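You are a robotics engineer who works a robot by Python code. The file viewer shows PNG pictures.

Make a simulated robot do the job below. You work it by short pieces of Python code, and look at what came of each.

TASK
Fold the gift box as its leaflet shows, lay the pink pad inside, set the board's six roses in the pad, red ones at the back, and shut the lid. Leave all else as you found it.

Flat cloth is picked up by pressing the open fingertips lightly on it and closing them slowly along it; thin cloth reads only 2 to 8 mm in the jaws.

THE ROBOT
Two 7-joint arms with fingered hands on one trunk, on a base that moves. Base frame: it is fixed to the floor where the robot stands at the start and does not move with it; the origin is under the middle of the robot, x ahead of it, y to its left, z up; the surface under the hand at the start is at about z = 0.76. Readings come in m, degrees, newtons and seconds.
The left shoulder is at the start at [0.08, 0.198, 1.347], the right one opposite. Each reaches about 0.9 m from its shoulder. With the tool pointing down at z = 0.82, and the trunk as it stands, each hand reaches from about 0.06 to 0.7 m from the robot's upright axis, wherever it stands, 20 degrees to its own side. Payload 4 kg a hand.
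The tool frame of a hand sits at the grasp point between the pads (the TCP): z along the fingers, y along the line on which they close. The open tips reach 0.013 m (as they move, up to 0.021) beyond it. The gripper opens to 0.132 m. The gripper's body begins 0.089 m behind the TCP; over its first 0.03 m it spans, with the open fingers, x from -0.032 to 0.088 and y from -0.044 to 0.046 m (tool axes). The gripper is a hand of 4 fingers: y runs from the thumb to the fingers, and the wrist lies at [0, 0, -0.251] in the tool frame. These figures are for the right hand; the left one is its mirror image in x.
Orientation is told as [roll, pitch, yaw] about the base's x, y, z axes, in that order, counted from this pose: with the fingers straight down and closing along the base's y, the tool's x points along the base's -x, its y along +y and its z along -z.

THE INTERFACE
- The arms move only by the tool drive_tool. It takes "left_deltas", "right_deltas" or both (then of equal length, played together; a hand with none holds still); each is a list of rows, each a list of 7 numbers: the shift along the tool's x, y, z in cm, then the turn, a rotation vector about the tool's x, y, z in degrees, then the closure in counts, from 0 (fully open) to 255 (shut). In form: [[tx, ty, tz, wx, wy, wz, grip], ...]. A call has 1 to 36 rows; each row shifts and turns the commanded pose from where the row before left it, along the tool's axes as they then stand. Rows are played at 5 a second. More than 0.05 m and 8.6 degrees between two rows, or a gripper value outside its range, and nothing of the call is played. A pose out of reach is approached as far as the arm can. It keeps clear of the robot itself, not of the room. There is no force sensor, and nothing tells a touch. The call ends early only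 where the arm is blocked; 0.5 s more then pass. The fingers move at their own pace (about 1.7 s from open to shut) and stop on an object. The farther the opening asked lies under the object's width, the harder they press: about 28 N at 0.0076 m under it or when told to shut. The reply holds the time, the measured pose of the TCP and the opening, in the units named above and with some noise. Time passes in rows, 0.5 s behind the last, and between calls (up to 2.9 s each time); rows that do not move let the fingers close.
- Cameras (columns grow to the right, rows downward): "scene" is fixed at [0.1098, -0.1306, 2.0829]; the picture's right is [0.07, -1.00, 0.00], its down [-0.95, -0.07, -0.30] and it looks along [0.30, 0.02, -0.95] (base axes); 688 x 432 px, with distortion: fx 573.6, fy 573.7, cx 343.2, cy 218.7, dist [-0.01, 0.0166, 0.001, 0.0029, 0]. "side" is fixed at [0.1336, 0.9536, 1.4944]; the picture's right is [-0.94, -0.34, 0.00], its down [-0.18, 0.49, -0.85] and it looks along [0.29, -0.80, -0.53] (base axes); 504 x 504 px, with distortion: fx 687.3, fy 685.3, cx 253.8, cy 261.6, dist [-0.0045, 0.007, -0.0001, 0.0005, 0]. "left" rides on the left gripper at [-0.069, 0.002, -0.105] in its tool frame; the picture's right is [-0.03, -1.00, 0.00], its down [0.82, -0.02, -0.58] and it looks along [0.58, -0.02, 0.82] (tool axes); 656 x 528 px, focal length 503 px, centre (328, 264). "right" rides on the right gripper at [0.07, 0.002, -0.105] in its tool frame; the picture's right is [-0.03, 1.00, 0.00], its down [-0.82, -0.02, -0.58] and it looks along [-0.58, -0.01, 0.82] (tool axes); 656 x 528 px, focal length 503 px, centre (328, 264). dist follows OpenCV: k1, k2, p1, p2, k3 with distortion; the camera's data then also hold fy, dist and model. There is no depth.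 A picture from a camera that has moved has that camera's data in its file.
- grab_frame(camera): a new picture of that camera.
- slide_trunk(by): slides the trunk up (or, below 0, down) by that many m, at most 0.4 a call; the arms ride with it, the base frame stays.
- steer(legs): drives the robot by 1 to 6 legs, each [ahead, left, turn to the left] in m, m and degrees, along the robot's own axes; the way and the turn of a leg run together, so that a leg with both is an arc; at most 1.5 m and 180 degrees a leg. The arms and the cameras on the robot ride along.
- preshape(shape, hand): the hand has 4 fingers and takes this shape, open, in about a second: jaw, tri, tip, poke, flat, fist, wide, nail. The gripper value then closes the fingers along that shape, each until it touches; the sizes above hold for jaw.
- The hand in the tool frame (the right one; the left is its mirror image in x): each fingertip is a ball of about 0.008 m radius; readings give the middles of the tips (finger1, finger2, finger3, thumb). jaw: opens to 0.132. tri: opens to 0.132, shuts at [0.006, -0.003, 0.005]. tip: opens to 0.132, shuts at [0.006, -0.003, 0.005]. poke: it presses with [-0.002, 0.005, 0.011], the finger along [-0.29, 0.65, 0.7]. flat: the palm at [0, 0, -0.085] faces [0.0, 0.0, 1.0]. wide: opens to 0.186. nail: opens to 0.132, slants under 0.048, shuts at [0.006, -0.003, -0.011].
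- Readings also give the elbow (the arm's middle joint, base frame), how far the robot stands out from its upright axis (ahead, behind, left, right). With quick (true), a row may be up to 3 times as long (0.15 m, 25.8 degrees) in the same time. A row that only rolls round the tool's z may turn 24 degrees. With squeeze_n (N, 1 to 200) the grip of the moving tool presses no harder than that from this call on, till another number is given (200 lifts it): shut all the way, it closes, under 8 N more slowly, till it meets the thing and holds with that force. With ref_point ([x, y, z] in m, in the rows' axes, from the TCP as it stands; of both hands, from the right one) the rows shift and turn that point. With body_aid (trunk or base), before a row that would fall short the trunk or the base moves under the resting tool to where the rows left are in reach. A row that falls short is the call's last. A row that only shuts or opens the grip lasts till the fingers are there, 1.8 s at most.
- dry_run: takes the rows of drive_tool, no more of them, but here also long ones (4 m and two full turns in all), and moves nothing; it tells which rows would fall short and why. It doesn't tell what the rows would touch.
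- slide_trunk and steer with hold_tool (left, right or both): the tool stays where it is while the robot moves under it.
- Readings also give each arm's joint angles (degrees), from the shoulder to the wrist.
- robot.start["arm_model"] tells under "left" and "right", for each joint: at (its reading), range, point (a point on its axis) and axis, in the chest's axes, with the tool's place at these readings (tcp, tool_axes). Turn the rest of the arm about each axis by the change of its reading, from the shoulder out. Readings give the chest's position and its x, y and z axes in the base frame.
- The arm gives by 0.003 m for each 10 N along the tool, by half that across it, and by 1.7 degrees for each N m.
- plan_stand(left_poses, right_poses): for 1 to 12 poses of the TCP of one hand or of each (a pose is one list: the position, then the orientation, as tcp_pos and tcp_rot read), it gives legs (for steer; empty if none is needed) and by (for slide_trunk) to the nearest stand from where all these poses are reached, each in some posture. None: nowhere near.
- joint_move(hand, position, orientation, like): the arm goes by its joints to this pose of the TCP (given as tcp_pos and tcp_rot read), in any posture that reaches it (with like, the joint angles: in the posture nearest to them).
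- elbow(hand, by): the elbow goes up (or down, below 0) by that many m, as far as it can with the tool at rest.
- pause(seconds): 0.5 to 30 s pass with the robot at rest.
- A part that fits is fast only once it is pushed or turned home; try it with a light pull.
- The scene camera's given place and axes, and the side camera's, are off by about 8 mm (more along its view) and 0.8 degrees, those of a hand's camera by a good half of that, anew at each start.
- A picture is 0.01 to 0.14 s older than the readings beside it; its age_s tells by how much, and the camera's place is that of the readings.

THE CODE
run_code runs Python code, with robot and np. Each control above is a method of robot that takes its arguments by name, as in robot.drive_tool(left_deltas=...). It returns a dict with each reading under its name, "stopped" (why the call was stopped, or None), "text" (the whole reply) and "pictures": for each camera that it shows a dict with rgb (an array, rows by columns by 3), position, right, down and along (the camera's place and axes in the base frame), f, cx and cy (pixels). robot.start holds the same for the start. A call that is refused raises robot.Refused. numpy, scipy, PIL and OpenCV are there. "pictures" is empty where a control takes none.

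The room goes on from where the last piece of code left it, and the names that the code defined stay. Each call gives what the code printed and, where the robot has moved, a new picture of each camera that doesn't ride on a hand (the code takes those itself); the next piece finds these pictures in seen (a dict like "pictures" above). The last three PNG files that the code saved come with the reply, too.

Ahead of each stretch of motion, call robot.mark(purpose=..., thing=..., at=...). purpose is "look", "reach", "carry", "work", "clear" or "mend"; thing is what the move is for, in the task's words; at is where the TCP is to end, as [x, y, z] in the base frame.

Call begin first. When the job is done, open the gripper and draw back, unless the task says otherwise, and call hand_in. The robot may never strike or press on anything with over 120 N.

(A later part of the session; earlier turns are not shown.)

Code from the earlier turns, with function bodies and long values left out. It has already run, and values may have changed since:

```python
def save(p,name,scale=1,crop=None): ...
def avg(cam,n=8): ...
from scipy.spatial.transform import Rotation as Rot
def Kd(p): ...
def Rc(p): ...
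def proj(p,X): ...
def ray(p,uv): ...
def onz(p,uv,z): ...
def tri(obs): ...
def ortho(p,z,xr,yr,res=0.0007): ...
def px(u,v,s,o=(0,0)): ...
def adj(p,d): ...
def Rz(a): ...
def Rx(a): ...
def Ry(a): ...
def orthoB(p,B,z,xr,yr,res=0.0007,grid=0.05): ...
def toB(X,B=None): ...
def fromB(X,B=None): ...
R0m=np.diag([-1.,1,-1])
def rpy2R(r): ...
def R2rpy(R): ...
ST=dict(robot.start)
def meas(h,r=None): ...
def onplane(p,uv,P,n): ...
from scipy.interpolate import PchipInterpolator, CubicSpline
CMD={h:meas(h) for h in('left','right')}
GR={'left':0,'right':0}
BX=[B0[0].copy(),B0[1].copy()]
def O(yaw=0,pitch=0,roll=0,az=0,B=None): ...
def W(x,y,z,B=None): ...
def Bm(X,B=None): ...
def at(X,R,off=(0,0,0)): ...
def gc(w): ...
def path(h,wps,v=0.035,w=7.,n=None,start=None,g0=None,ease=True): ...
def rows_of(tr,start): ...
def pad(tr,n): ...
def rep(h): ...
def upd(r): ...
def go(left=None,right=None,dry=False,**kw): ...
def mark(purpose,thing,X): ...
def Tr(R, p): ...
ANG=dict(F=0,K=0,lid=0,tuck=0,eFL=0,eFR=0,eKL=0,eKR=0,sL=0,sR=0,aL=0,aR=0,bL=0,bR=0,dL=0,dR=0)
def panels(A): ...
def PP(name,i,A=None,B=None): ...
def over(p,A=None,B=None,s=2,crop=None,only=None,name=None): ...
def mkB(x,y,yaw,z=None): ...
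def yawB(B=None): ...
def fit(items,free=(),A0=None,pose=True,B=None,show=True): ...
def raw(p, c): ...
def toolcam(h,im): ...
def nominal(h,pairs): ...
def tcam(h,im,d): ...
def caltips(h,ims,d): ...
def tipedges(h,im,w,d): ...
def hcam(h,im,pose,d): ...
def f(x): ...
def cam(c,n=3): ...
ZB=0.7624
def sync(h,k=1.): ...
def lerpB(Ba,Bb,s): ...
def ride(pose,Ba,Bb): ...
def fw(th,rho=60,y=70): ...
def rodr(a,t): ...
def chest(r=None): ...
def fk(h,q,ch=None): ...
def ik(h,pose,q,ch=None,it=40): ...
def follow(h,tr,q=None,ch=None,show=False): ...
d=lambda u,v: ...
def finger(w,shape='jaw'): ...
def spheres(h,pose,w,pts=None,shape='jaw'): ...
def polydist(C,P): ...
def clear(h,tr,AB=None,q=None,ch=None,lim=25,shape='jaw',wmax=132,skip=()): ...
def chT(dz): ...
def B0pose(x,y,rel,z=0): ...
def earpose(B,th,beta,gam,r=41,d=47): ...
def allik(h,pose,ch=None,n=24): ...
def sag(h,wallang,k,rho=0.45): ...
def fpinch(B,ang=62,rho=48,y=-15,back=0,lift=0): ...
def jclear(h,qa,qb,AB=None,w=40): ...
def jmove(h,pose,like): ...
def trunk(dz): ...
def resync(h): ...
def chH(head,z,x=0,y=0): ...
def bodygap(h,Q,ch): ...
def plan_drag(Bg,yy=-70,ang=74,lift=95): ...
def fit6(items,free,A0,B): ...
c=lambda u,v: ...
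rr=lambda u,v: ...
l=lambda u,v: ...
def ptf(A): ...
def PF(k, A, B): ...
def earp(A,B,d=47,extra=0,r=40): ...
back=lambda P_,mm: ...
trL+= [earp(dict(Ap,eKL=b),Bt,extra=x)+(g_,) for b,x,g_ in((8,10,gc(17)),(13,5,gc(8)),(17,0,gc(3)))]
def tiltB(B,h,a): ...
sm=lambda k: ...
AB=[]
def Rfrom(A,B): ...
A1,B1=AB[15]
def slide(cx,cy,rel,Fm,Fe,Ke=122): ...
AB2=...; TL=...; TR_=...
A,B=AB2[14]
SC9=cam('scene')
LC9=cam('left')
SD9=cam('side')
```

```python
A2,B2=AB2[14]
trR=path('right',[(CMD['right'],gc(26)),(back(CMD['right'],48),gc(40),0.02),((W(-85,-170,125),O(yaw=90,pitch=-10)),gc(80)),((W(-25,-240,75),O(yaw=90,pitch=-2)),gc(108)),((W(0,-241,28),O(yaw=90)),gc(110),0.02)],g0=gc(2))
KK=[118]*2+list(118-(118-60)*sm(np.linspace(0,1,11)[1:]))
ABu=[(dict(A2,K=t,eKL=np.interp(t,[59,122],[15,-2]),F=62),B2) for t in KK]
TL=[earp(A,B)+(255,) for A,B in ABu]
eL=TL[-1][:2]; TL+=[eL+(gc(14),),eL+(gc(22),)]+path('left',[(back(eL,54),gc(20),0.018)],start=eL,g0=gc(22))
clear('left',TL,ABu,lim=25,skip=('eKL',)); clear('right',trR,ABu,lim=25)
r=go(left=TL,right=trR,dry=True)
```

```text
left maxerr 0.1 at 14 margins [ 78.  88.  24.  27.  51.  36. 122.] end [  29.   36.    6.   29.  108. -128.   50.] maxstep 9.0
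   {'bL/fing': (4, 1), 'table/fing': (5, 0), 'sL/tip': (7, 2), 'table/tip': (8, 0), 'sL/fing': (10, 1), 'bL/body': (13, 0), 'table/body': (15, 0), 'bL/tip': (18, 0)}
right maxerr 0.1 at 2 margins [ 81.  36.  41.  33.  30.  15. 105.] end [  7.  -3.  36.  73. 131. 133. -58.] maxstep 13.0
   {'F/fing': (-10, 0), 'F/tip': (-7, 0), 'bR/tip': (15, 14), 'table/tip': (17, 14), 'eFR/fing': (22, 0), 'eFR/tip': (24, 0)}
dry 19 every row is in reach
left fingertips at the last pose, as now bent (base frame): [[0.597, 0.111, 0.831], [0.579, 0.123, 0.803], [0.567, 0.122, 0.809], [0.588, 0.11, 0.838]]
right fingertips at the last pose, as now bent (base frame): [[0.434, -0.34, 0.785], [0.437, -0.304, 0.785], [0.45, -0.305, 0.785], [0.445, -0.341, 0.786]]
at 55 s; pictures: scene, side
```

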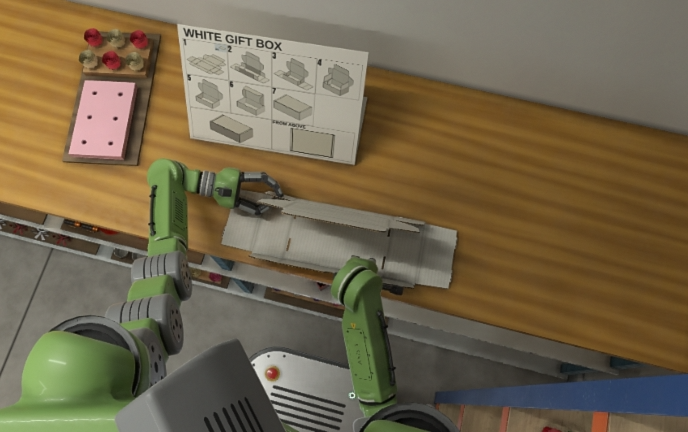

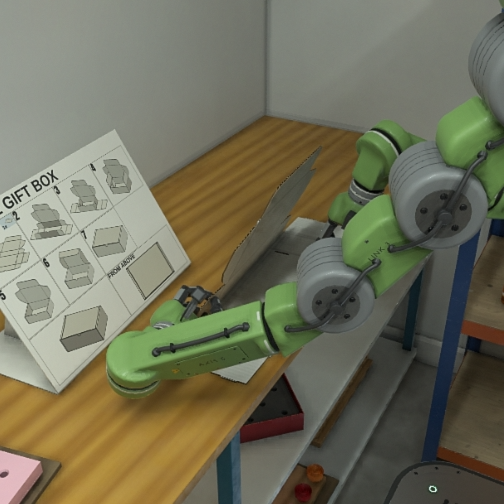

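```python
mark('clear','gift box back ear',TL[-1][0])
go(left=TL,right=trR)
A=dict(A2,K=56,F=62,eKL=10)
SC9=cam('scene',4); over(SC9,A,B2,s=4,crop=(190,105,480,335),name='a.png'); LC9=cam('left'); over(LC9,A,B2,s=1.5,name='b.png'); RC9=cam('right'); over(RC9,A,B2,s=1.5,name='c.png'); SD9=cam('side')
```

```text
Traceback (most recent call last):
  File "code49", line 3, in <module>
    go(left=TL,right=trR)
    ~~^^^^^^^^^^^^^^^^^^^
  File "code8", line 53, in go
    r=robot.drive_tool(**{h+'_deltas':rows_of(t[i:i+m],CMD[h]) for h,t in trs.items()},**kw); upd(r)
Refused: row 7 steps farther than a row can; nothing moved
at 55 s; pictures: scene, side
```

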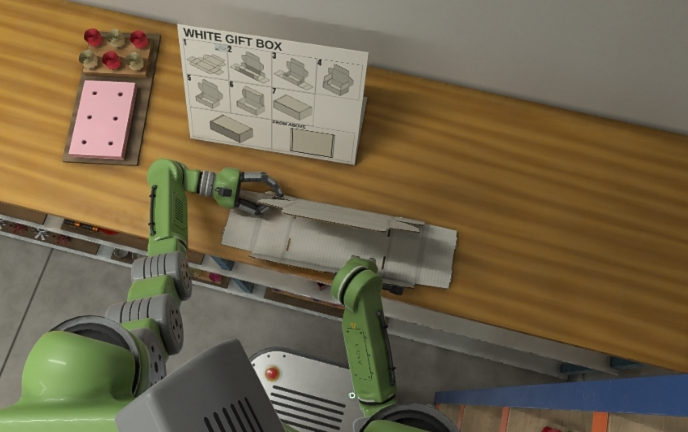

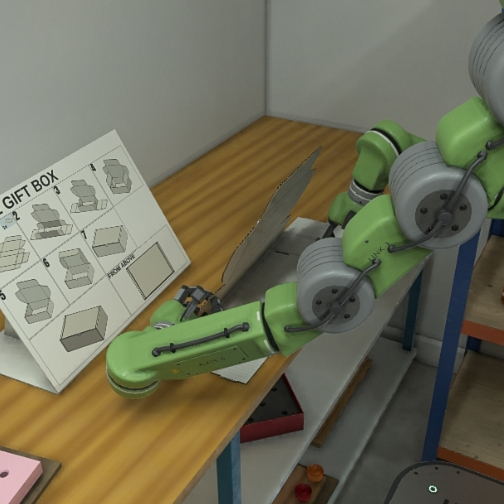

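```python
KK=[118]*2+list(118-(118-60)*sm(np.linspace(0,1,13)[1:]))
ABu=[(dict(A2,K=t,eKL=np.interp(t,[59,122],[15,-2]),F=62),B2) for t in KK]
TL=[earp(A,B)+(255,) for A,B in ABu]
eL=TL[-1][:2]; TL+=[eL+(gc(14),),eL+(gc(22),)]+path('left',[(back(eL,54),gc(20),0.018)],start=eL,g0=gc(22))
mark('clear','gift box back ear',TL[-1][0])
go(left=TL,right=trR)
A=dict(A2,K=56,F=62,eKL=10)
SC9=cam('scene',4); over(SC9,A,B2,s=4,crop=(190,105,480,335),name='a.png'); LC9=cam('left'); over(LC9,A,B2,s=1.5,name='b.png'); RC9=cam('right'); over(RC9,A,B2,s=1.5,name='c.png'); SD9=cam('side')
```

```text
left tcp(box) [ 82.9 214.7  58.6] err [ 1.2  0.5 -0.7] [ 0.2 -0.1  0.1] open 0.0205 q [29.0, 33.0, 7.8, 31.7, 109.0, -129.4, 52.7]
right tcp(box) [  -0.3 -240.5   28.9] err [-0.3  0.5  0.9] [ 0.   0.1 -0. ] open 0.1089 q [6.8, -4.1, 35.8, 74.6, 129.7, 135.0, -59.3]
at 62 s; pictures: scene, side, a.png, b.png, c.png
```

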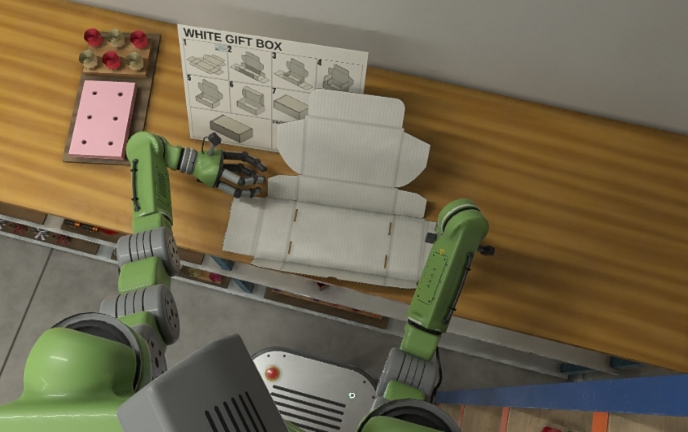

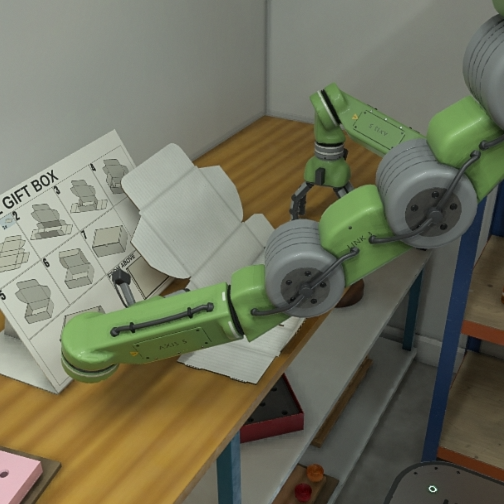

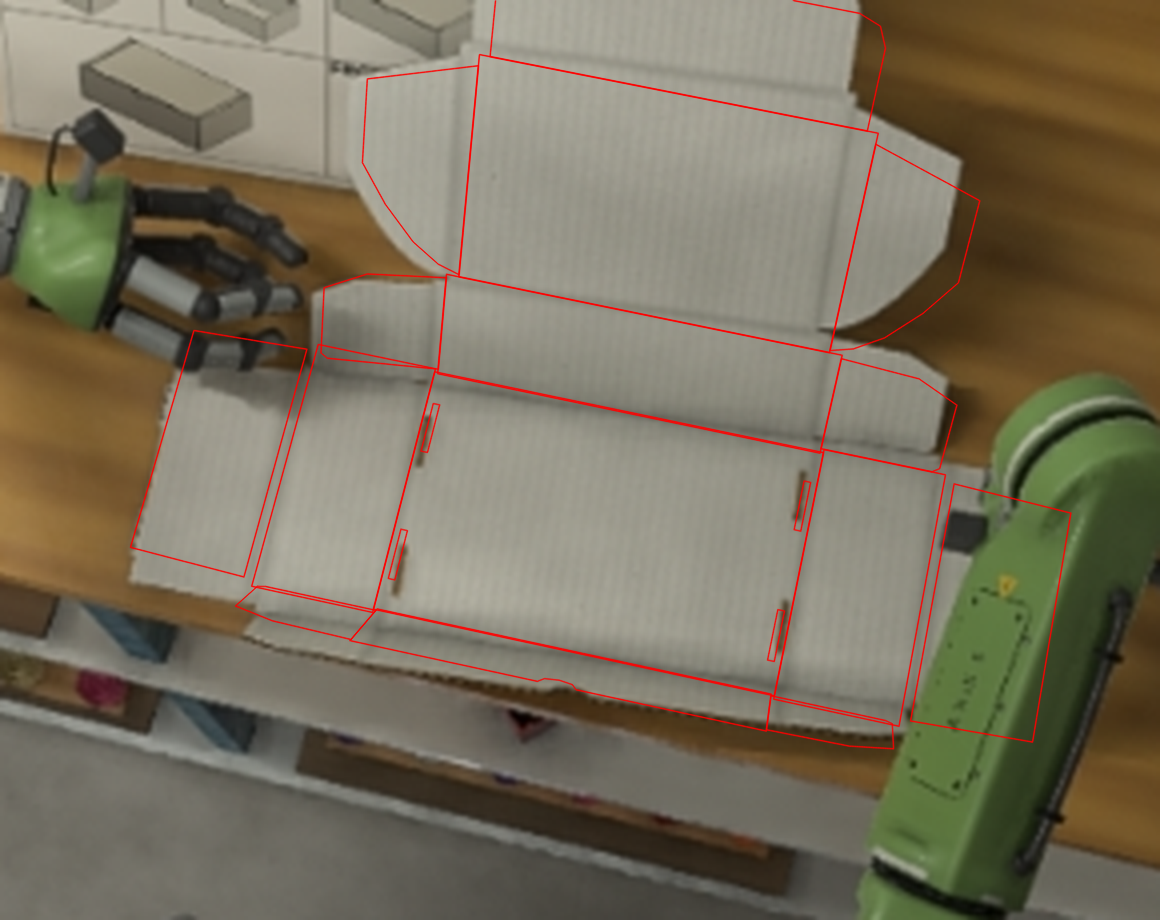

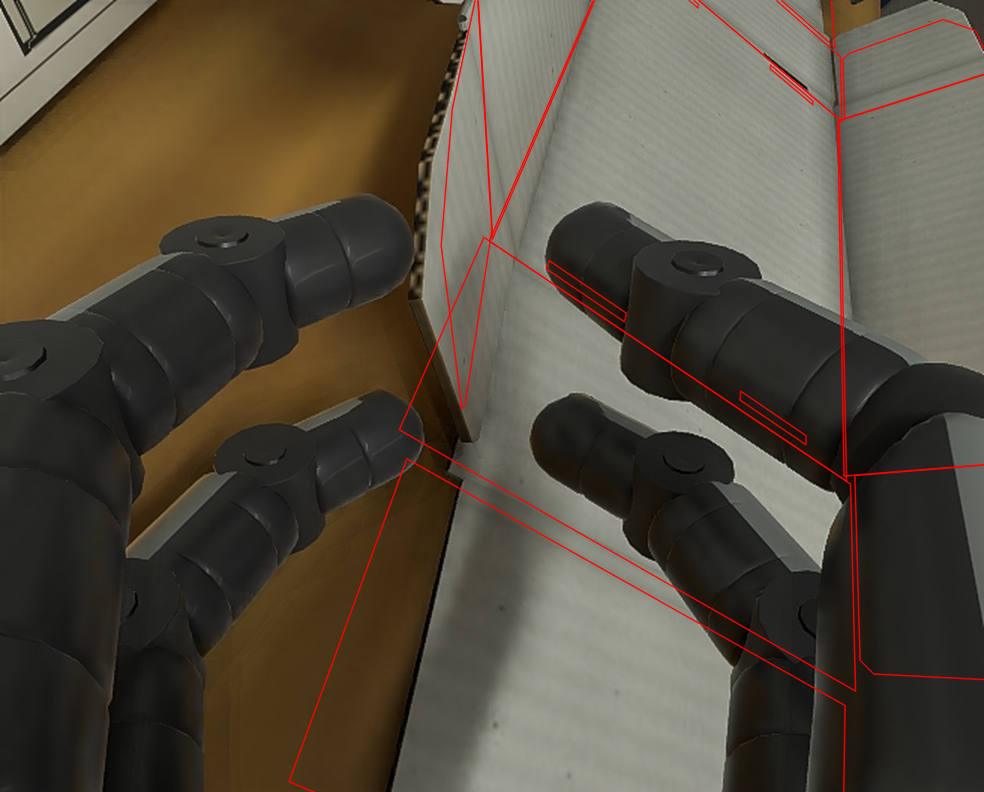

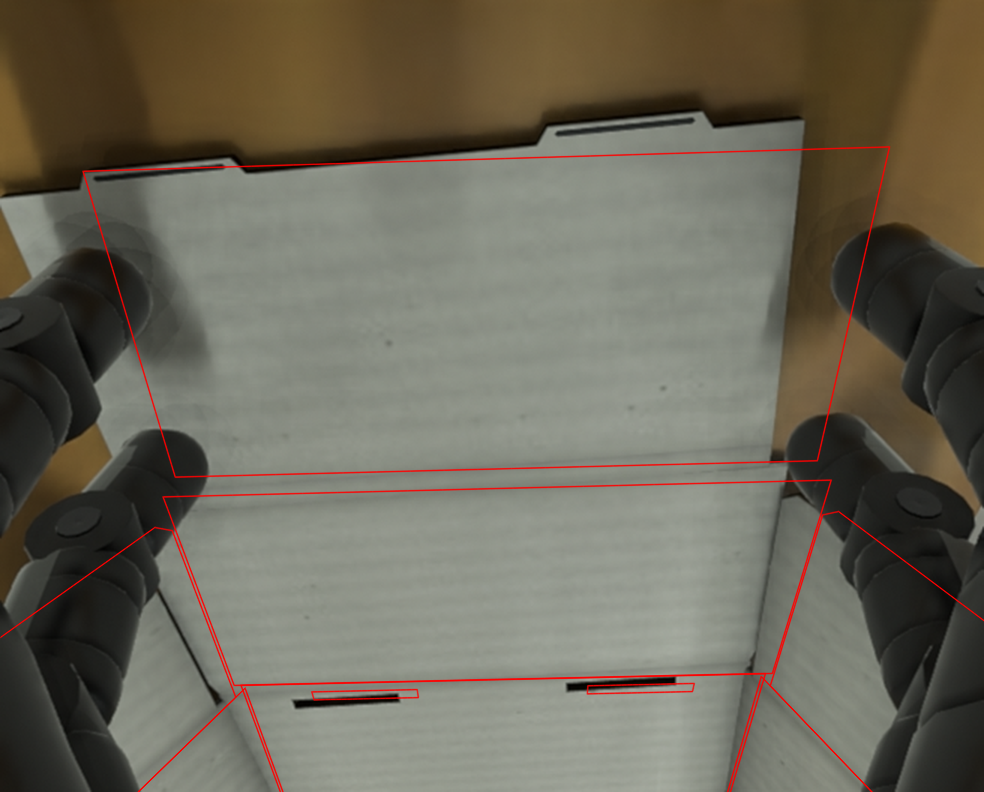

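```python
c=lambda u,v:(SC9,px(u,v,4,(190,105))); rr=lambda u,v:(RC9,px(u,v,1.5)); l=lambda u,v:(LC9,px(u,v,1.5))
it=[c(130,582)+('bL',3),c(961,160)+('dR',5),c(424,440)+('slotL1',None),c(400,570)+('slotL-1',None),c(800,496)+('slotR1',None),c(782,627)+('slotR-1',None),c(313,293)+('eKL',3),c(951,380)+('eKR',3),c(438,280)+('dL',0),c(818,328)+('dR',0),c(463,44)+('lid',2),c(853,94)+('lid',3),c(244,635)+('eFL',3),
 rr(803,121)+('bR',3),rr(1,198)+('bR',2),rr(346,701)+('slotR1',None),rr(621,684)+('slotR-1',None),l(421,299)+('eKL',3),l(451,470)+('sL',2),l(785,72)+('slotR-1',None),l(932,1)+('eFR',4),c(450,675)+('F',(2,3))]
Bq,Aq=fit(it,('F','K','lid','eKL'),A); BX[:]=Bq; ANG.update(Aq)
for uv in[(803,121),(1,198),(713,127),(702,113),(548,127),(537,146),(245,172),(233,158),(84,174),(79,189),(770,462),(787,462),(293,700),(398,694),(400,702),(295,708),(566,683),(674,677),(676,685),(567,691),(500,475),(500,497),(500,680)]: print(uv,Bm(onz(RC9,px(*uv,1.5),ZB))[:2],end='; ')
```

```text
pose [ 0.4714 -0.084   0.7624] -3.3 in B0 [ -2. 234.   0.] {'F': np.float64(67.3), 'K': np.float64(47.8), 'lid': np.float64(0.8), 'eKL': np.float64(4.4)} res [ 0.3  0.2  0.5  0.2  0.1  0.3  0.2  0.8  2.3  0.7  0.3  1.4  2.7  2.
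  0.8  1.7  1.5  0.5  2.9  2.  18.4  3.3]
(803, 121) [ -71.  -271.2]; (1, 198) [  70.7 -271.5]; (713, 127) [ -55.8 -271.6]; (702, 113) [ -53.7 -274.2]; (548, 127) [ -27.7 -274.4]; (537, 146) [ -25.6 -271.4]; (245, 172) [  25.9 -271.8]; (233, 158) [  27.3 -274.4]; (84, 174) [  54.2 -274.2]; (79, 189) [  56.2 -271.7]; (770, 462) [ -74.1 -194.9]; (787, 462) [ -78.  -194.5]; (293, 700) [  56.5 -115.5]; (398, 694) [  25.1 -115.3]; (400, 702) [  25.2 -111.2]; (295, 708) [  57.  -111.5]; (566, 683) [ -24.5 -115.5]; (674, 677) [ -55.7 -115.2]; (676, 685) [ -56.5 -111.2]; (567, 691) [ -24.6 -111.6]; (500, 475) [ -12.5 -197.1]; (500, 497) [ -11.9 -190.3]; (500, 680) [  -5.5 -119. ];
at 62 s; pictures: none, as the robot has not moved
```

```python
ANG.update(F=63,lid=0,eKL=3); sync('left'); sync('right')
def touch(h,R,Xb,n,A,B,keys,w=0,gap=0.8,shape='jaw'):
    """slide the hand from outside along -n until it touches the panels"""
    Pn=panels(A); Ps=[fromB(Pn[k]/1000,B) for k in keys]; C,r_,N=spheres(h,(Xb,R),w,None,shape); t=0.12
    for i in range(40):
        d_=min((polydist(C+n*t,P)-r_).min() for P in Ps)-gap/1000; t-=d_*0.95
        if abs(d_)<1e-4: break
    return Xb+n*t,R
def pushK(t):
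    az=np.interp(t,[48,90,130,172],[16,-8,-10,0]); el=np.interp(t,[48,90,130,172],[16,24,45,60]); y=np.interp(t,[48,75,115,172],[152,146,98,86]); r_=np.interp(t,[48,110,172],[150,140,128])
    A=dict(ANG,K=t); F_=PF('K',A,BX); return touch('left',O(yaw=-90,roll=-(90-el),az=az),W(76+r_,y,0,F_),-F_[1][:,2],A,BX,('lid','dL','K'))
P48=pushK(48); nK=-PF('K',ANG,BX)[1][:,2]; pin=(P48[0]+nK*0.008,P48[1])
trA=path('left',[((CMD['left'][0]+BX[1]@[0.02,0.012,0.025],O(yaw=-75,roll=-72,az=5)),gc(6)),(back(pin,48),255),(pin,255,0.02)],v=0.025)
TK=np.linspace(48,172,21); trB=[pushK(t)+(255,) for t in TK]
Q=clear('left',trA,(ANG,BX),lim=30); Q=clear('left',trB,[(dict(ANG,K=t,F=np.interp(t,[160,172],[63,24])),BX) for t in TK],Q[-1],lim=30)
print([Bm(t[0]).tolist() for t in trB[::4]])
trR=path('right',[((W(0,-240,19),O(yaw=90)),gc(108),0.008),((W(0,-240,6),O(yaw=90)),gc(108),0.004)])
clear('right',[trR[-1]]*21,[(dict(ANG,K=t),BX) for t in TK],lim=30)
go(left=trA+trB,right=trR,dry=True);
```

```text
left maxerr 27.3 at 10 margins [ 77.  75.  18.  23.  51.  34. 122.] end [ 20.  48.  -8.  28. 105. -98.   9.] maxstep 12.0
   {'leaflet/fing': (-10, 10), 'leaflet/tip': (-8, 8), 'leaflet/body': (-5, 10), 'dL/fing': (8, 10), 'eKL/tip': (19, 0), 'dL/tip': (21, 5)}
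left maxerr 153.1 at 20 margins [ 86.  43.   0.   0.  59.  46. 160.] end [  3.  73. -26.   2.  65. -95.   8.] maxstep 17.0
   {'leaflet/fing': (-9, 0), 'leaflet/tip': (-8, 0), 'dL/fing': (1, 12), 'lid/tip': (1, 20), 'dL/tip': (2, 13), 'leaflet/body': (3, 0), 'lid/fing': (14, 13), 'floor/tip': (18, 20), 'table/tip': (19, 20), 'F/tip': (25, 20), 'dL/body': (26, 10), 'sL/tip': (26, 20)}
[[221.8, 152.0, 69.7], [168.5, 146.5, 123.4], [93.7, 118.9, 144.8], [23.1, 96.4, 128.6], [-22.4, 91.2, 91.7], [-47.6, 86.0, 39.1]]
right maxerr 0.0 at 0 margins [100.  67.  56.  69.  29.  36. 114.] end [  7.   1.  30.  71. 135. 128. -58.] maxstep 0.0
   {'bR/tip': (-7, 0), 'table/tip': (-5, 20), 'bR/fing': (15, 0), 'table/fing': (17, 20), 'dR/body': (18, 11), 'sR/tip': (20, 20), 'eKR/fing': (22, 8), 'eKR/tip': (24, 14), 'sR/fing': (27, 0), 'eFR/tip': (28, 0), 'eFR/fing': (30, 20)}
dry 32 left hand would fall short: row 6, 7, 8 (row 6: the arm is stretched; short by 0.017 m and 2.0 degrees; another posture of the arm reaches the last pose; with body_aid the robot looks for a place from which the rows are in reach)
left fingertips at the last pose, as now bent (base frame): [[0.445, -0.014, 0.807], [0.447, 0.017, 0.789], [0.411, 0.019, 0.789], [0.409, -0.012, 0.807]]
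right fingertips at the last pose, as now bent (base frame): [[0.394, -0.339, 0.761], [0.396, -0.303, 0.762], [0.52, -0.31, 0.761], [0.519, -0.346, 0.762]]
at 62 s; pictures: scene, side
```

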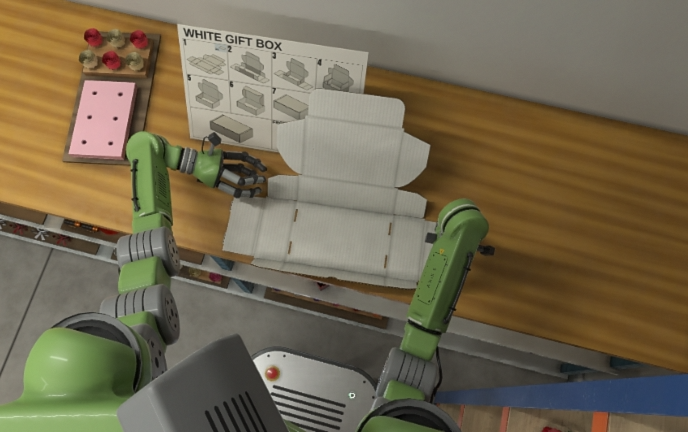

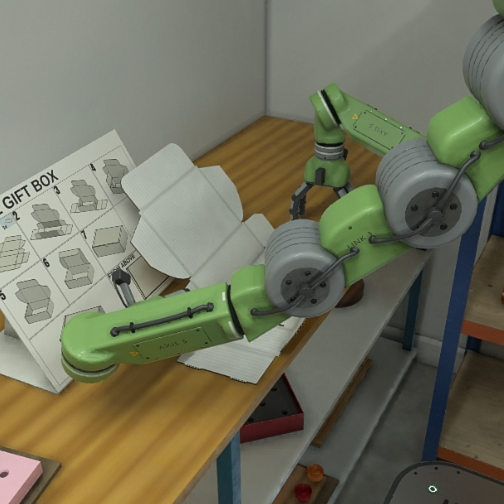

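```python
def hookK(t,off=0,dy=0):
    al=np.interp(t,[48,75,105,130,150,165,173],[-14,0,32,62,80,90,92]); w=np.interp(t,[48,75,105,150,173],[46,70,125,132,132])
    y=np.interp(t,[48,105,130,150,173],[150,146,125,102,98])+dy; r_=np.interp(t,[48,120,173],[152,146,128]); gam=np.interp(t,[48,90,130],[0,12,0])
    A=dict(ANG,K=t); F_=PF('K',A,BX); R=F_[1]@Rx(-al)@Rz(-gam)@Rx(-90)@R0m
    return at(W(76+r_,y,-1.6-8.3-off,F_),R,(0,w/2+8,5))+(gc(w),)
h48=hookK(48,off=7); hpre=hookK(48,off=7,dy=44)
trA=path('left',[((CMD['left'][0]+BX[1]@[0.012,0.022,0.03],CMD['left'][1]),gc(34)),(hpre[:2],hpre[2]),(h48[:2],h48[2],0.018)],v=0.025)
TK=np.r_[np.linspace(48,150,22),np.linspace(150,173,6)[1:]]; trB=[hookK(t) for t in TK]
Q=clear('left',trA,(ANG,BX),lim=40); Q=clear('left',trB,[(dict(ANG,K=t,F=np.interp(t,[160,172],[63,24])),BX) for t in TK],Q[-1],lim=25)
rw=np.array(rows_of(trA+trB,CMD['left'])); print(np.linalg.norm(rw[:,:3],axis=1).max(),np.linalg.norm(rw[:,3:6],axis=1).max())
go(left=trA+trB,right=trR,dry=True);
```

```text
left maxerr 0.0 at 4 margins [ 77.  80.  29.  20.  46.  31. 110.] end [  22.   33.   10.   30.  117. -114.   62.] maxstep 6.0
   {'dL/fing': (0, 8), 'dL/tip': (4, 8), 'eKL/tip': (25, 0), 'lid/tip': (34, 8), 'table/tip': (35, 0), 'leaflet/fing': (35, 7), 'table/fing': (39, 0)}
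left maxerr 138.6 at 26 margins [ 82.  44.   0.   0.  22.   0. 108.] end [  -7.   78.  -26.    2.   31. -100.  -46.] maxstep 75.0
   {'dL/fing': (-6, 0), 'dL/tip': (-2, 0), 'lid/tip': (2, 26), 'floor/tip': (14, 26), 'table/tip': (15, 26), 'bL/tip': (19, 26), 'F/tip': (19, 26), 'lid/fing': (23, 20), 'sL/tip': (23, 26)}
2.796286717866848 7.945119905061408
dry 36 left hand would fall short: row 20, 21, 22, 23, 24, 25, 26, 27 (row 20: joint 4, 6 at its end (1 is at the shoulder); short by 0.017 m and 7.0 degrees; another posture of the arm reaches the last pose; with body_aid the robot looks for a place from which the rows are in reach)
left fingertips at the last pose, as now bent (base frame): [[0.413, 0.074, 0.791], [0.448, 0.071, 0.786], [0.451, 0.107, 0.788], [0.415, 0.109, 0.792]]
right fingertips at the last pose, as now bent (base frame): [[0.394, -0.339, 0.761], [0.396, -0.303, 0.762], [0.52, -0.31, 0.761], [0.519, -0.346, 0.762]]
at 62 s; pictures: scene, side
```

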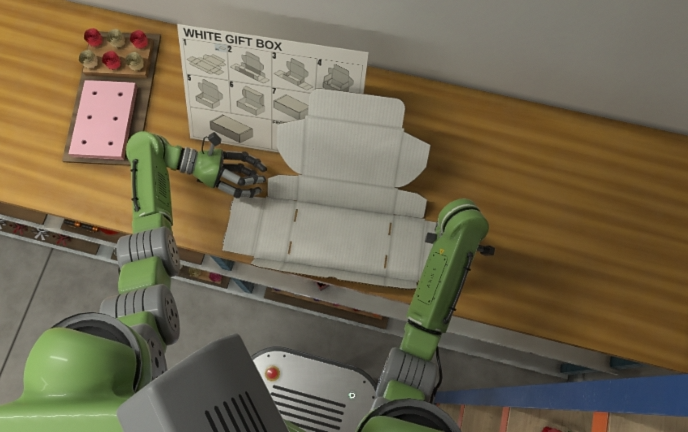

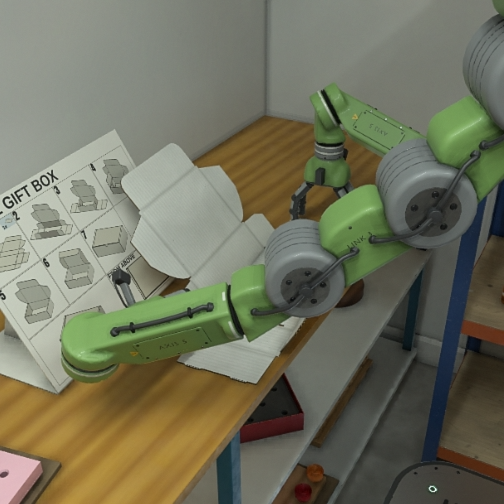

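```python
TT=[48,75,105,125,140,152,165,173]
def hookK(t,off=0,dy=0):
    I=lambda v:float(PchipInterpolator(TT,v)(t))
    al=I([-7,-3,10,33,58,77,88,92]); gam=I([0,5,15,27,27,20,10,5]); w=I([44,50,70,108,122,122,122,122]); y=I([154,151,148,142,124,105,99,98])+dy; r_=I([156,154,150,146,140,134,130,128])
    A=dict(ANG,K=t); F_=PF('K',A,BX); R=F_[1]@Rx(-al)@Rz(-gam)@Rx(-90)@R0m; st=18*abs((F_[1].T@R)[2,0])
    return at(W(76+r_,y,-1.6-8.6-st-off,F_),R,(0,w/2+8,5))+(gc(w),)
h48=hookK(48,off=7); hpre=hookK(48,off=7,dy=42)
trA=path('left',[((CMD['left'][0]+BX[1]@[0.012,0.022,0.03],CMD['left'][1]),gc(34)),(hpre[:2],hpre[2]),(h48[:2],h48[2],0.018)],v=0.025)
TK=np.r_[np.linspace(48,110,11),np.linspace(110,152,12)[1:],np.linspace(152,173,6)[1:]]; trB=[hookK(t) for t in TK]
Q=clear('left',trA,(ANG,BX),lim=40); Q=clear('left',trB,[(dict(ANG,K=t,F=np.interp(t,[160,172],[63,24])),BX) for t in TK],Q[-1],lim=25)
rw=np.array(rows_of(trA+trB,CMD['left'])); print(np.linalg.norm(rw[:,:3],axis=1).max(),np.linalg.norm(rw[:,3:6],axis=1).max())
go(left=trA+trB,right=trR,dry=True);
```

```text
left maxerr 26.3 at 5 margins [ 77.  63.  11.  12.  42.  31. 116.] end [  23.   59.  -14.   14.  121. -120.   51.] maxstep 22.0
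   {'dL/fing': (4, 8), 'dL/tip': (6, 8), 'eKL/tip': (25, 0), 'leaflet/fing': (27, 7), 'table/tip': (35, 0), 'lid/tip': (38, 8), 'table/fing': (39, 0)}
left maxerr 153.6 at 26 margins [ 82.  44.   0.   0.  43.  27. 114.] end [ -9.  78. -26.   2.  28. -97. -45.] maxstep 12.0
   {'dL/fing': (-2, 1), 'dL/tip': (0, 1), 'lid/tip': (2, 19), 'floor/tip': (17, 26), 'table/tip': (19, 26), 'F/tip': (19, 26), 'lid/fing': (21, 20), 'eFL/tip': (22, 15), 'bL/tip': (22, 26)}
2.799638506578851 9.199691324249493
dry 36 left hand would fall short: row 4, 5, 6, 7, 8, 9, 10 (row 4: the arm is stretched; short by 0.01 m and 3.0 degrees; another posture of the arm reaches the last pose; with body_aid the robot looks for a place from which the rows are in reach)
left fingertips at the last pose, as now bent (base frame): [[0.413, 0.069, 0.79], [0.449, 0.066, 0.789], [0.451, 0.102, 0.79], [0.415, 0.105, 0.792]]
right fingertips at the last pose, as now bent (base frame): [[0.394, -0.339, 0.761], [0.396, -0.303, 0.762], [0.52, -0.31, 0.761], [0.519, -0.346, 0.762]]
at 62 s; pictures: scene, side
```

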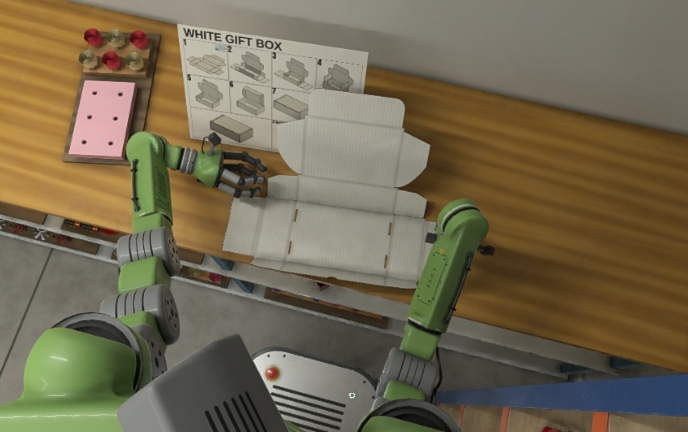

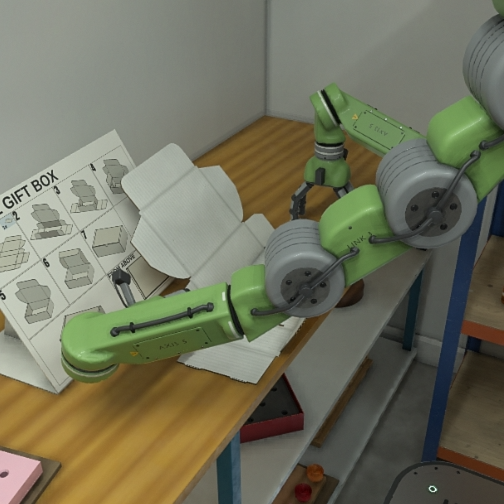

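```python
def hookK(t,off=0,dy=0):
    I=lambda v:float(PchipInterpolator(TT,v)(t))
    al=I([-16,-5,10,33,58,77,88,92]); gam=I([0,4,15,27,27,20,10,5]); w=I([44,50,70,108,122,122,122,122]); y=I([154,151,148,142,124,105,99,98])+dy; r_=I([154,153,150,146,140,134,130,128])
    A=dict(ANG,K=t); F_=PF('K',A,BX); R=F_[1]@Rx(-al)@Rz(-gam)@Rx(-90)@R0m; st=18*abs((F_[1].T@R)[2,0])+max(0,-al)*0.35
    return at(W(76+r_,y,-1.6-8.6-st-off,F_),R,(0,w/2+8,5))+(gc(w),)
h48=hookK(48,off=6); hpre=hookK(48,off=2,dy=40)
trA=path('left',[((CMD['left'][0]+BX[1]@[0.012,0.022,0.03],CMD['left'][1]),gc(34)),(hpre[:2],hpre[2]),(h48[:2],h48[2],0.018)],v=0.025)
TK=np.r_[np.linspace(48,110,11),np.linspace(110,152,14)[1:],np.linspace(152,173,6)[1:]]; trB=[hookK(t) for t in TK]
Q=clear('left',trA,(ANG,BX),lim=40); Q=clear('left',trB,[(dict(ANG,K=t,F=np.interp(t,[160,172],[63,24])),BX) for t in TK],Q[-1],lim=25)
rw=np.array(rows_of(trA+trB,CMD['left'])); print(np.linalg.norm(rw[:,:3],axis=1).max(),np.linalg.norm(rw[:,3:6],axis=1).max())
r=go(left=trA+trB,right=trR,dry=True)
if 'every row' in r['text']:
    mark('reach','gift box lid',h48[0]); go(left=trA,right=trR)
    LC9=cam('left'); over(LC9,s=1.5,name='b.png'); RC9=cam('right'); over(RC9,s=1.5,name='c.png')
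```

```text
left maxerr 0.1 at 8 margins [ 77.  84.  33.  24.  48.  31. 110.] end [  22.   33.   10.   32.  115. -111.   61.] maxstep 7.0
   {'dL/fing': (5, 8), 'dL/tip': (8, 7), 'eKL/tip': (25, 0), 'leaflet/fing': (32, 8), 'table/tip': (35, 0), 'lid/tip': (37, 8), 'table/fing': (39, 0), 'leaflet/tip': (39, 8)}
left maxerr 0.0 at 1 margins [ 80.  40.  23.  32.  25.   7. 108.] end [  -9.  -23.   50.   79.   52. -139.  -22.] maxstep 14.0
   {'dL/fing': (0, 2), 'dL/tip': (2, 6), 'lid/tip': (2, 21), 'floor/tip': (17, 28), 'table/tip': (19, 28), 'F/tip': (19, 28), 'lid/fing': (21, 22), 'eFL/tip': (22, 15), 'bL/tip': (22, 28)}
2.727123854094211 9.399247593299947
dry 38 every row is in reach
left fingertips at the last pose, as now bent (base frame): [[0.412, 0.069, 0.791], [0.448, 0.067, 0.789], [0.45, 0.102, 0.791], [0.415, 0.105, 0.792]]
right fingertips at the last pose, as now bent (base frame): [[0.394, -0.339, 0.762], [0.396, -0.303, 0.763], [0.52, -0.31, 0.762], [0.519, -0.346, 0.763]]
left tcp(box) [171.8 150.  120.8] err [-0.4 -0.5  1. ] [-0.1  0.  -0.2] open 0.0429 q [22.4, 32.5, 11.1, 31.3, 115.0, -111.6, 61.4]
right tcp(box) [   0.5 -240.8   13.7] err [ 0.5 -0.8  7.7] [ 0.2 -0.3  0.1] open 0.1089 q [6.7, 0.3, 32.1, 71.1, 133.5, 129.7, -59.7]
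at 65 s; pictures: scene, side, b.png, c.png
```

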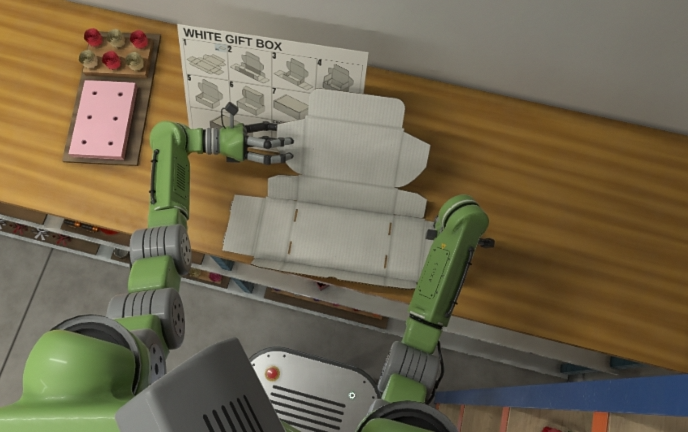

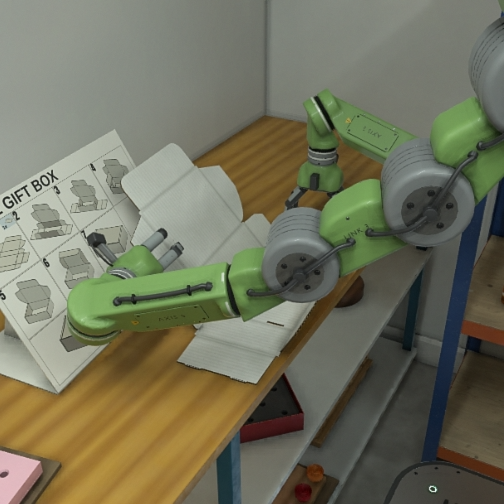

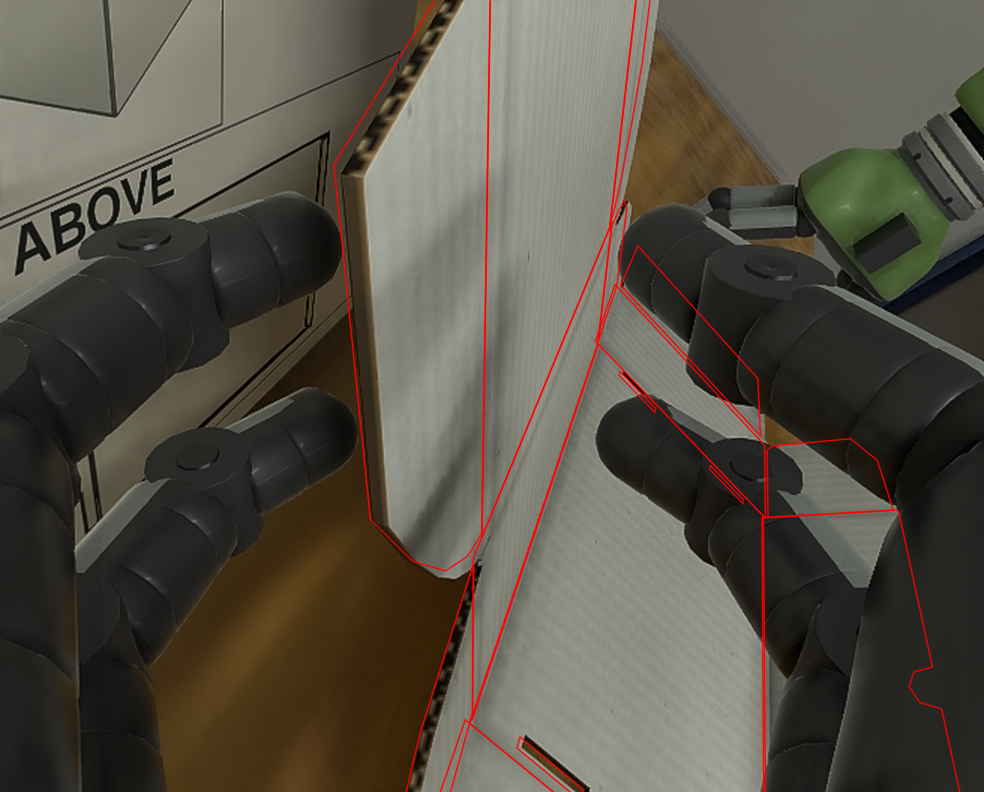

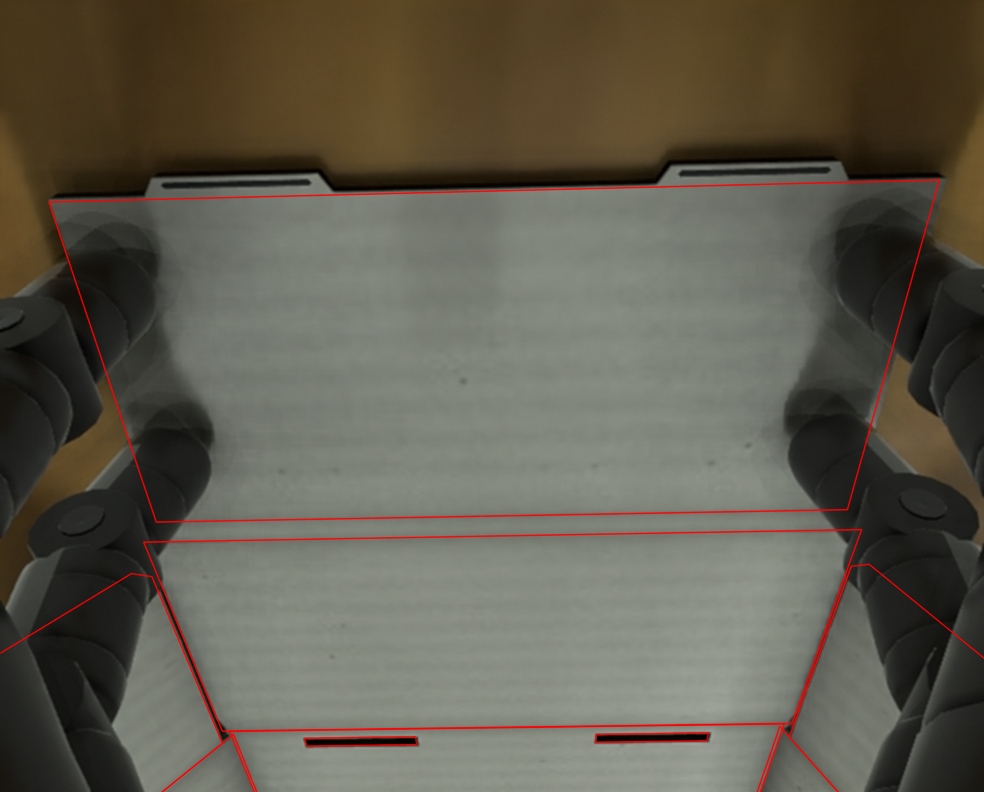

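```python
_go=go
def go(left=None,right=None,dry=False,**kw):
    trs={h:t for h,t in(('left',left),('right',right)) if t}; n=max(len(t) for t in trs.values()); trs={h:pad(t,n) for h,t in trs.items()}
    out={h:[] for h in trs}
    for i in range(n):
        k=1; pv={}
        for h,t in trs.items():
            a=t[i-1] if i else CMD[h]+(GR[h],); pv[h]=a; b=t[i]
            k=max(k,int(np.ceil(np.linalg.norm(b[0]-a[0])/0.049)),int(np.ceil(np.degrees(Rot.from_matrix(a[1].T@b[1]).magnitude())/8.5)))
        for h,t in trs.items():
            a=pv[h]; b=t[i]; rv=Rot.from_matrix(a[1].T@b[1]).as_rotvec()
            out[h]+=[(a[0]+(b[0]-a[0])*j/k,a[1]@Rot.from_rotvec(rv*j/k).as_matrix(),a[2]+(b[2]-a[2])*j/k) for j in range(1,k+1)]
    return _go(dry=dry,**out,**kw)
def show(A=None,B=None,cams=('scene','side','left')):
    global SN; SN={}
    for c_,nm_ in zip(cams,'abc'):
        SN[c_]=cam(c_,3); cr={'scene':(190,105,480,335),'side':(100,90,440,400)}.get(c_); over(SN[c_],A,B,s={'scene':4,'side':3}.get(c_,1.5),crop=cr,name=nm_+'.png')
i1=19; print(TK[i1-1])
mark('work','gift box back wall',trB[i1-1][0]); go(left=trB[:i1])
show(dict(ANG,K=TK[i1-1]),cams=('scene','side','right'))
```

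```text
135.84615384615384
left tcp(box) [-43.4 186.4  83.3] err [0.6 0.7 0.8] [-0.   0.   0.1] open 0.1215 q [18.4, -18.3, 54.0, 68.5, 108.0, -162.2, 7.0]
at 70 s; pictures: scene, side, a.png, b.png, c.png
```

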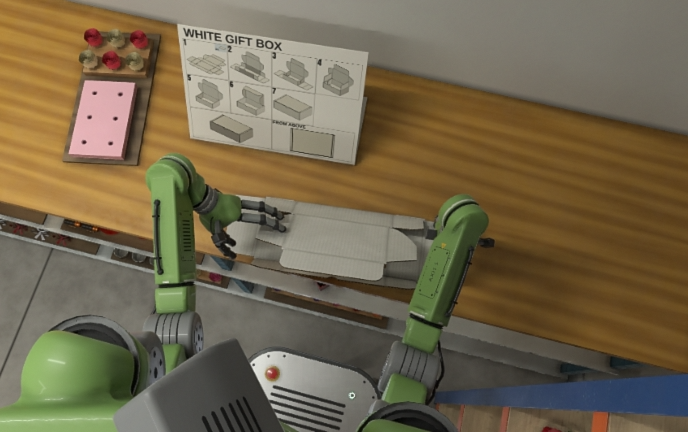

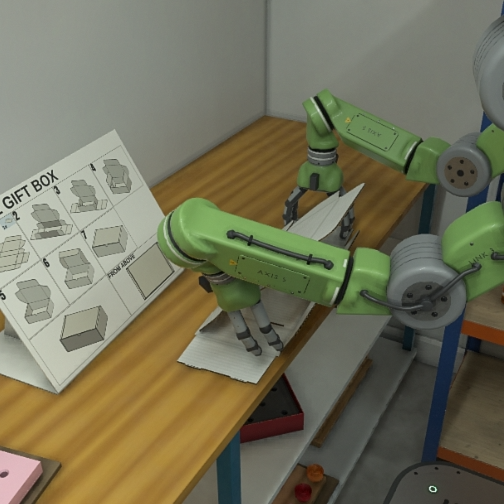

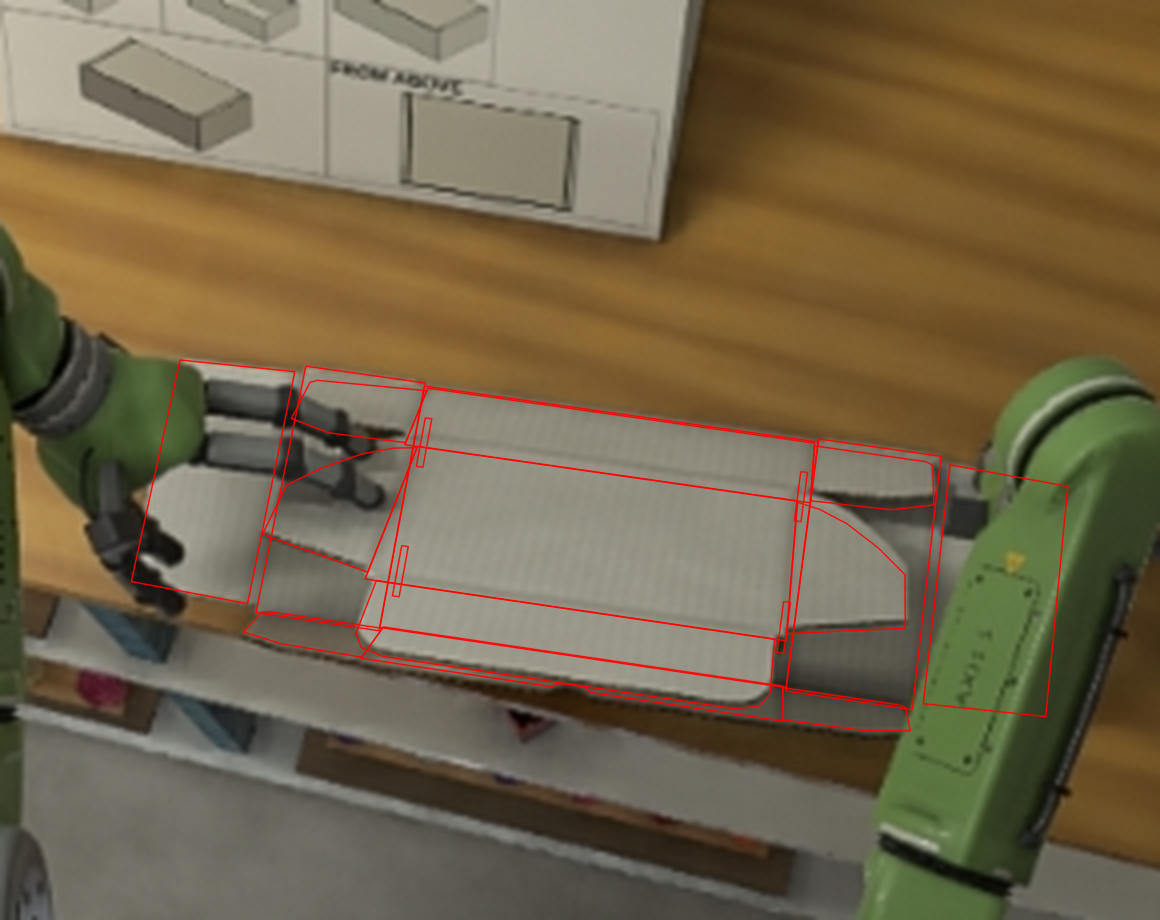

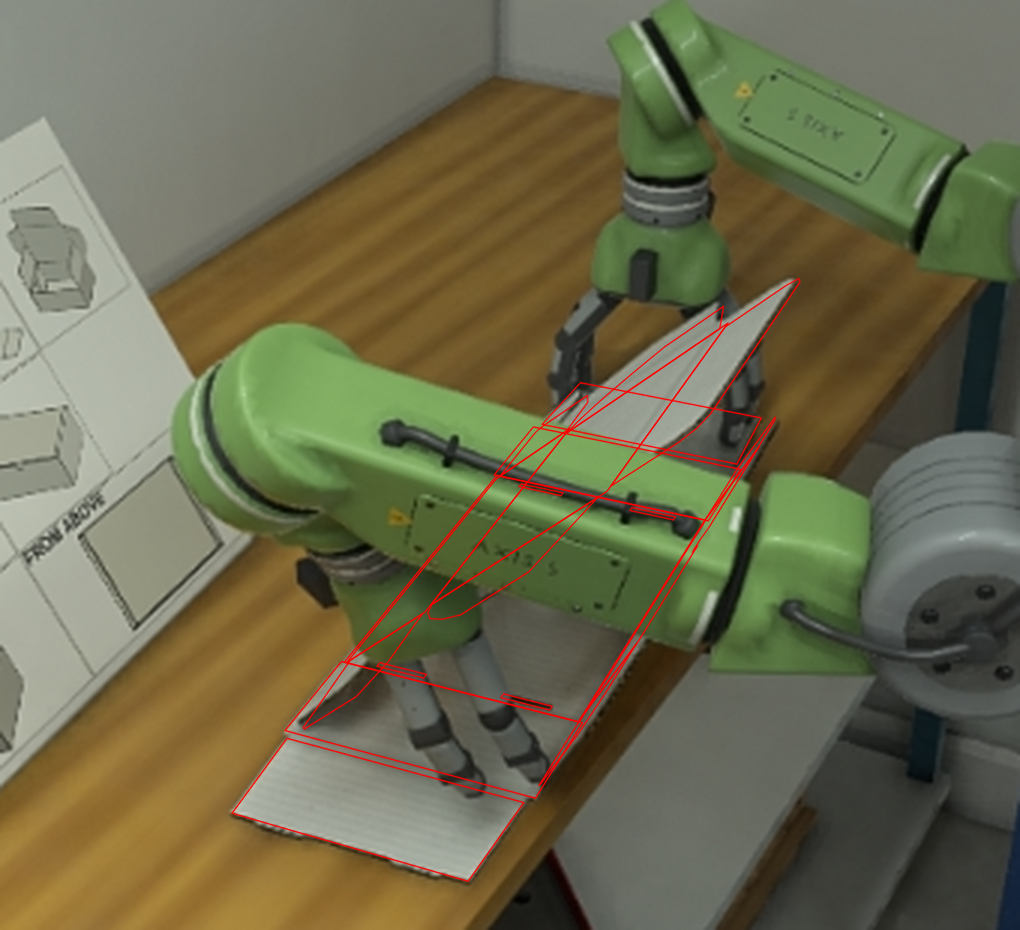

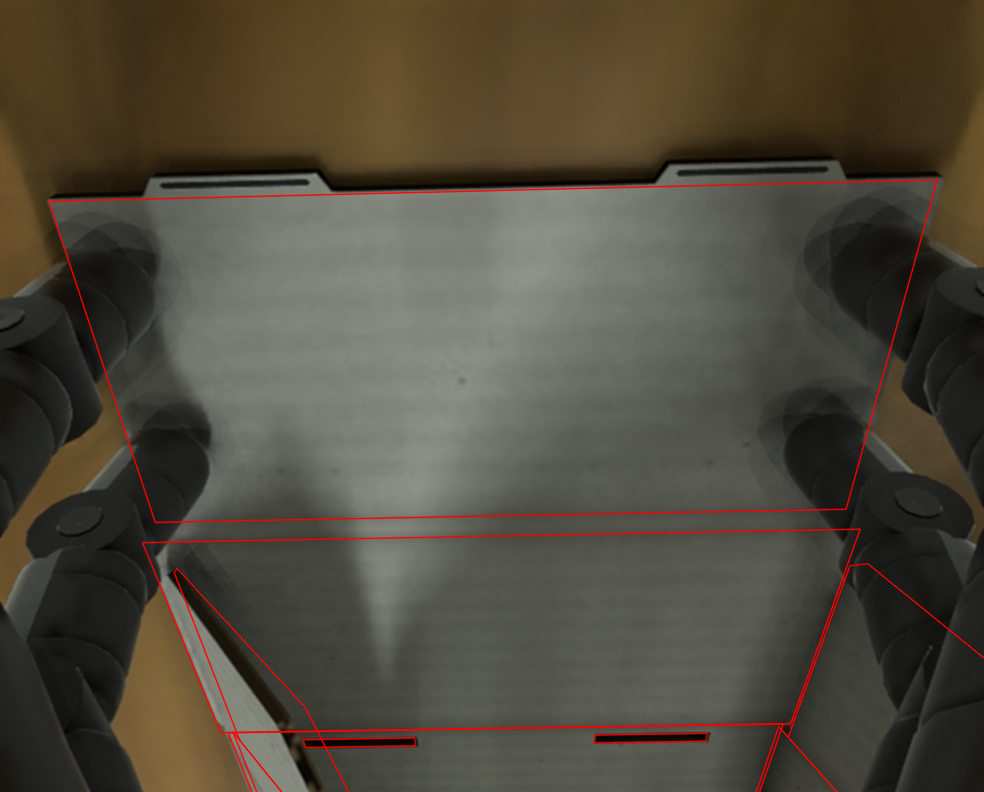

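```python
def hookK(t,off=0,dy=0,rend=108):
    I=lambda v:float(PchipInterpolator(TT,v)(t))
    al=I([-16,-5,10,33,58,77,88,92]); gam=I([0,4,15,27,27,20,10,3]); w=I([44,50,70,108,122,122,122,122]); y=I([154,151,148,142,124,103,97,96])+dy; r_=I([154,153,150,146,140,128,114,rend])
    A=dict(ANG,K=t); F_=PF('K',A,BX); R=F_[1]@Rx(-al)@Rz(-gam)@Rx(-90)@R0m; st=18*abs((F_[1].T@R)[2,0])+max(0,-al)*0.35
    return at(W(76+r_,y,-1.6-8.6-st-off,F_),R,(0,w/2+8,5))+(gc(w),)
TK2=np.r_[TK[i1:24],155,158,161,164,167]; trB=[hookK(t) for t in TK2]
Q=clear('left',trB,[(dict(ANG,K=t,F=np.interp(t,[160,172],[63,24])),BX) for t in TK2],lim=25)
mark('work','gift box back wall',trB[-1][0]); go(left=trB)
show(dict(ANG,K=167,F=40),cams=('scene','side','left'))
```

```text
left maxerr 0.0 at 0 margins [ 91.  42.  33.  62.  70.  12. 152.] end [  -6.  -16.   48.   74.   59. -144.  -20.] maxstep 6.0
   {'dL/tip': (2, 0), 'lid/tip': (2, 2), 'dL/fing': (18, 0), 'K/tip': (18, 9), 'lid/fing': (21, 2), 'bL/tip': (25, 9)}
left tcp(box) [-29.8 165.2  52.3] err [ 0.7 -0.5 12.1] [-3.1 -1.3 -0.7] open 0.1213 q [-3.9, -11.8, 37.2, 85.4, 66.9, -150.4, -17.0]
at 75 s; pictures: scene, side, a.png, b.png, c.png
```

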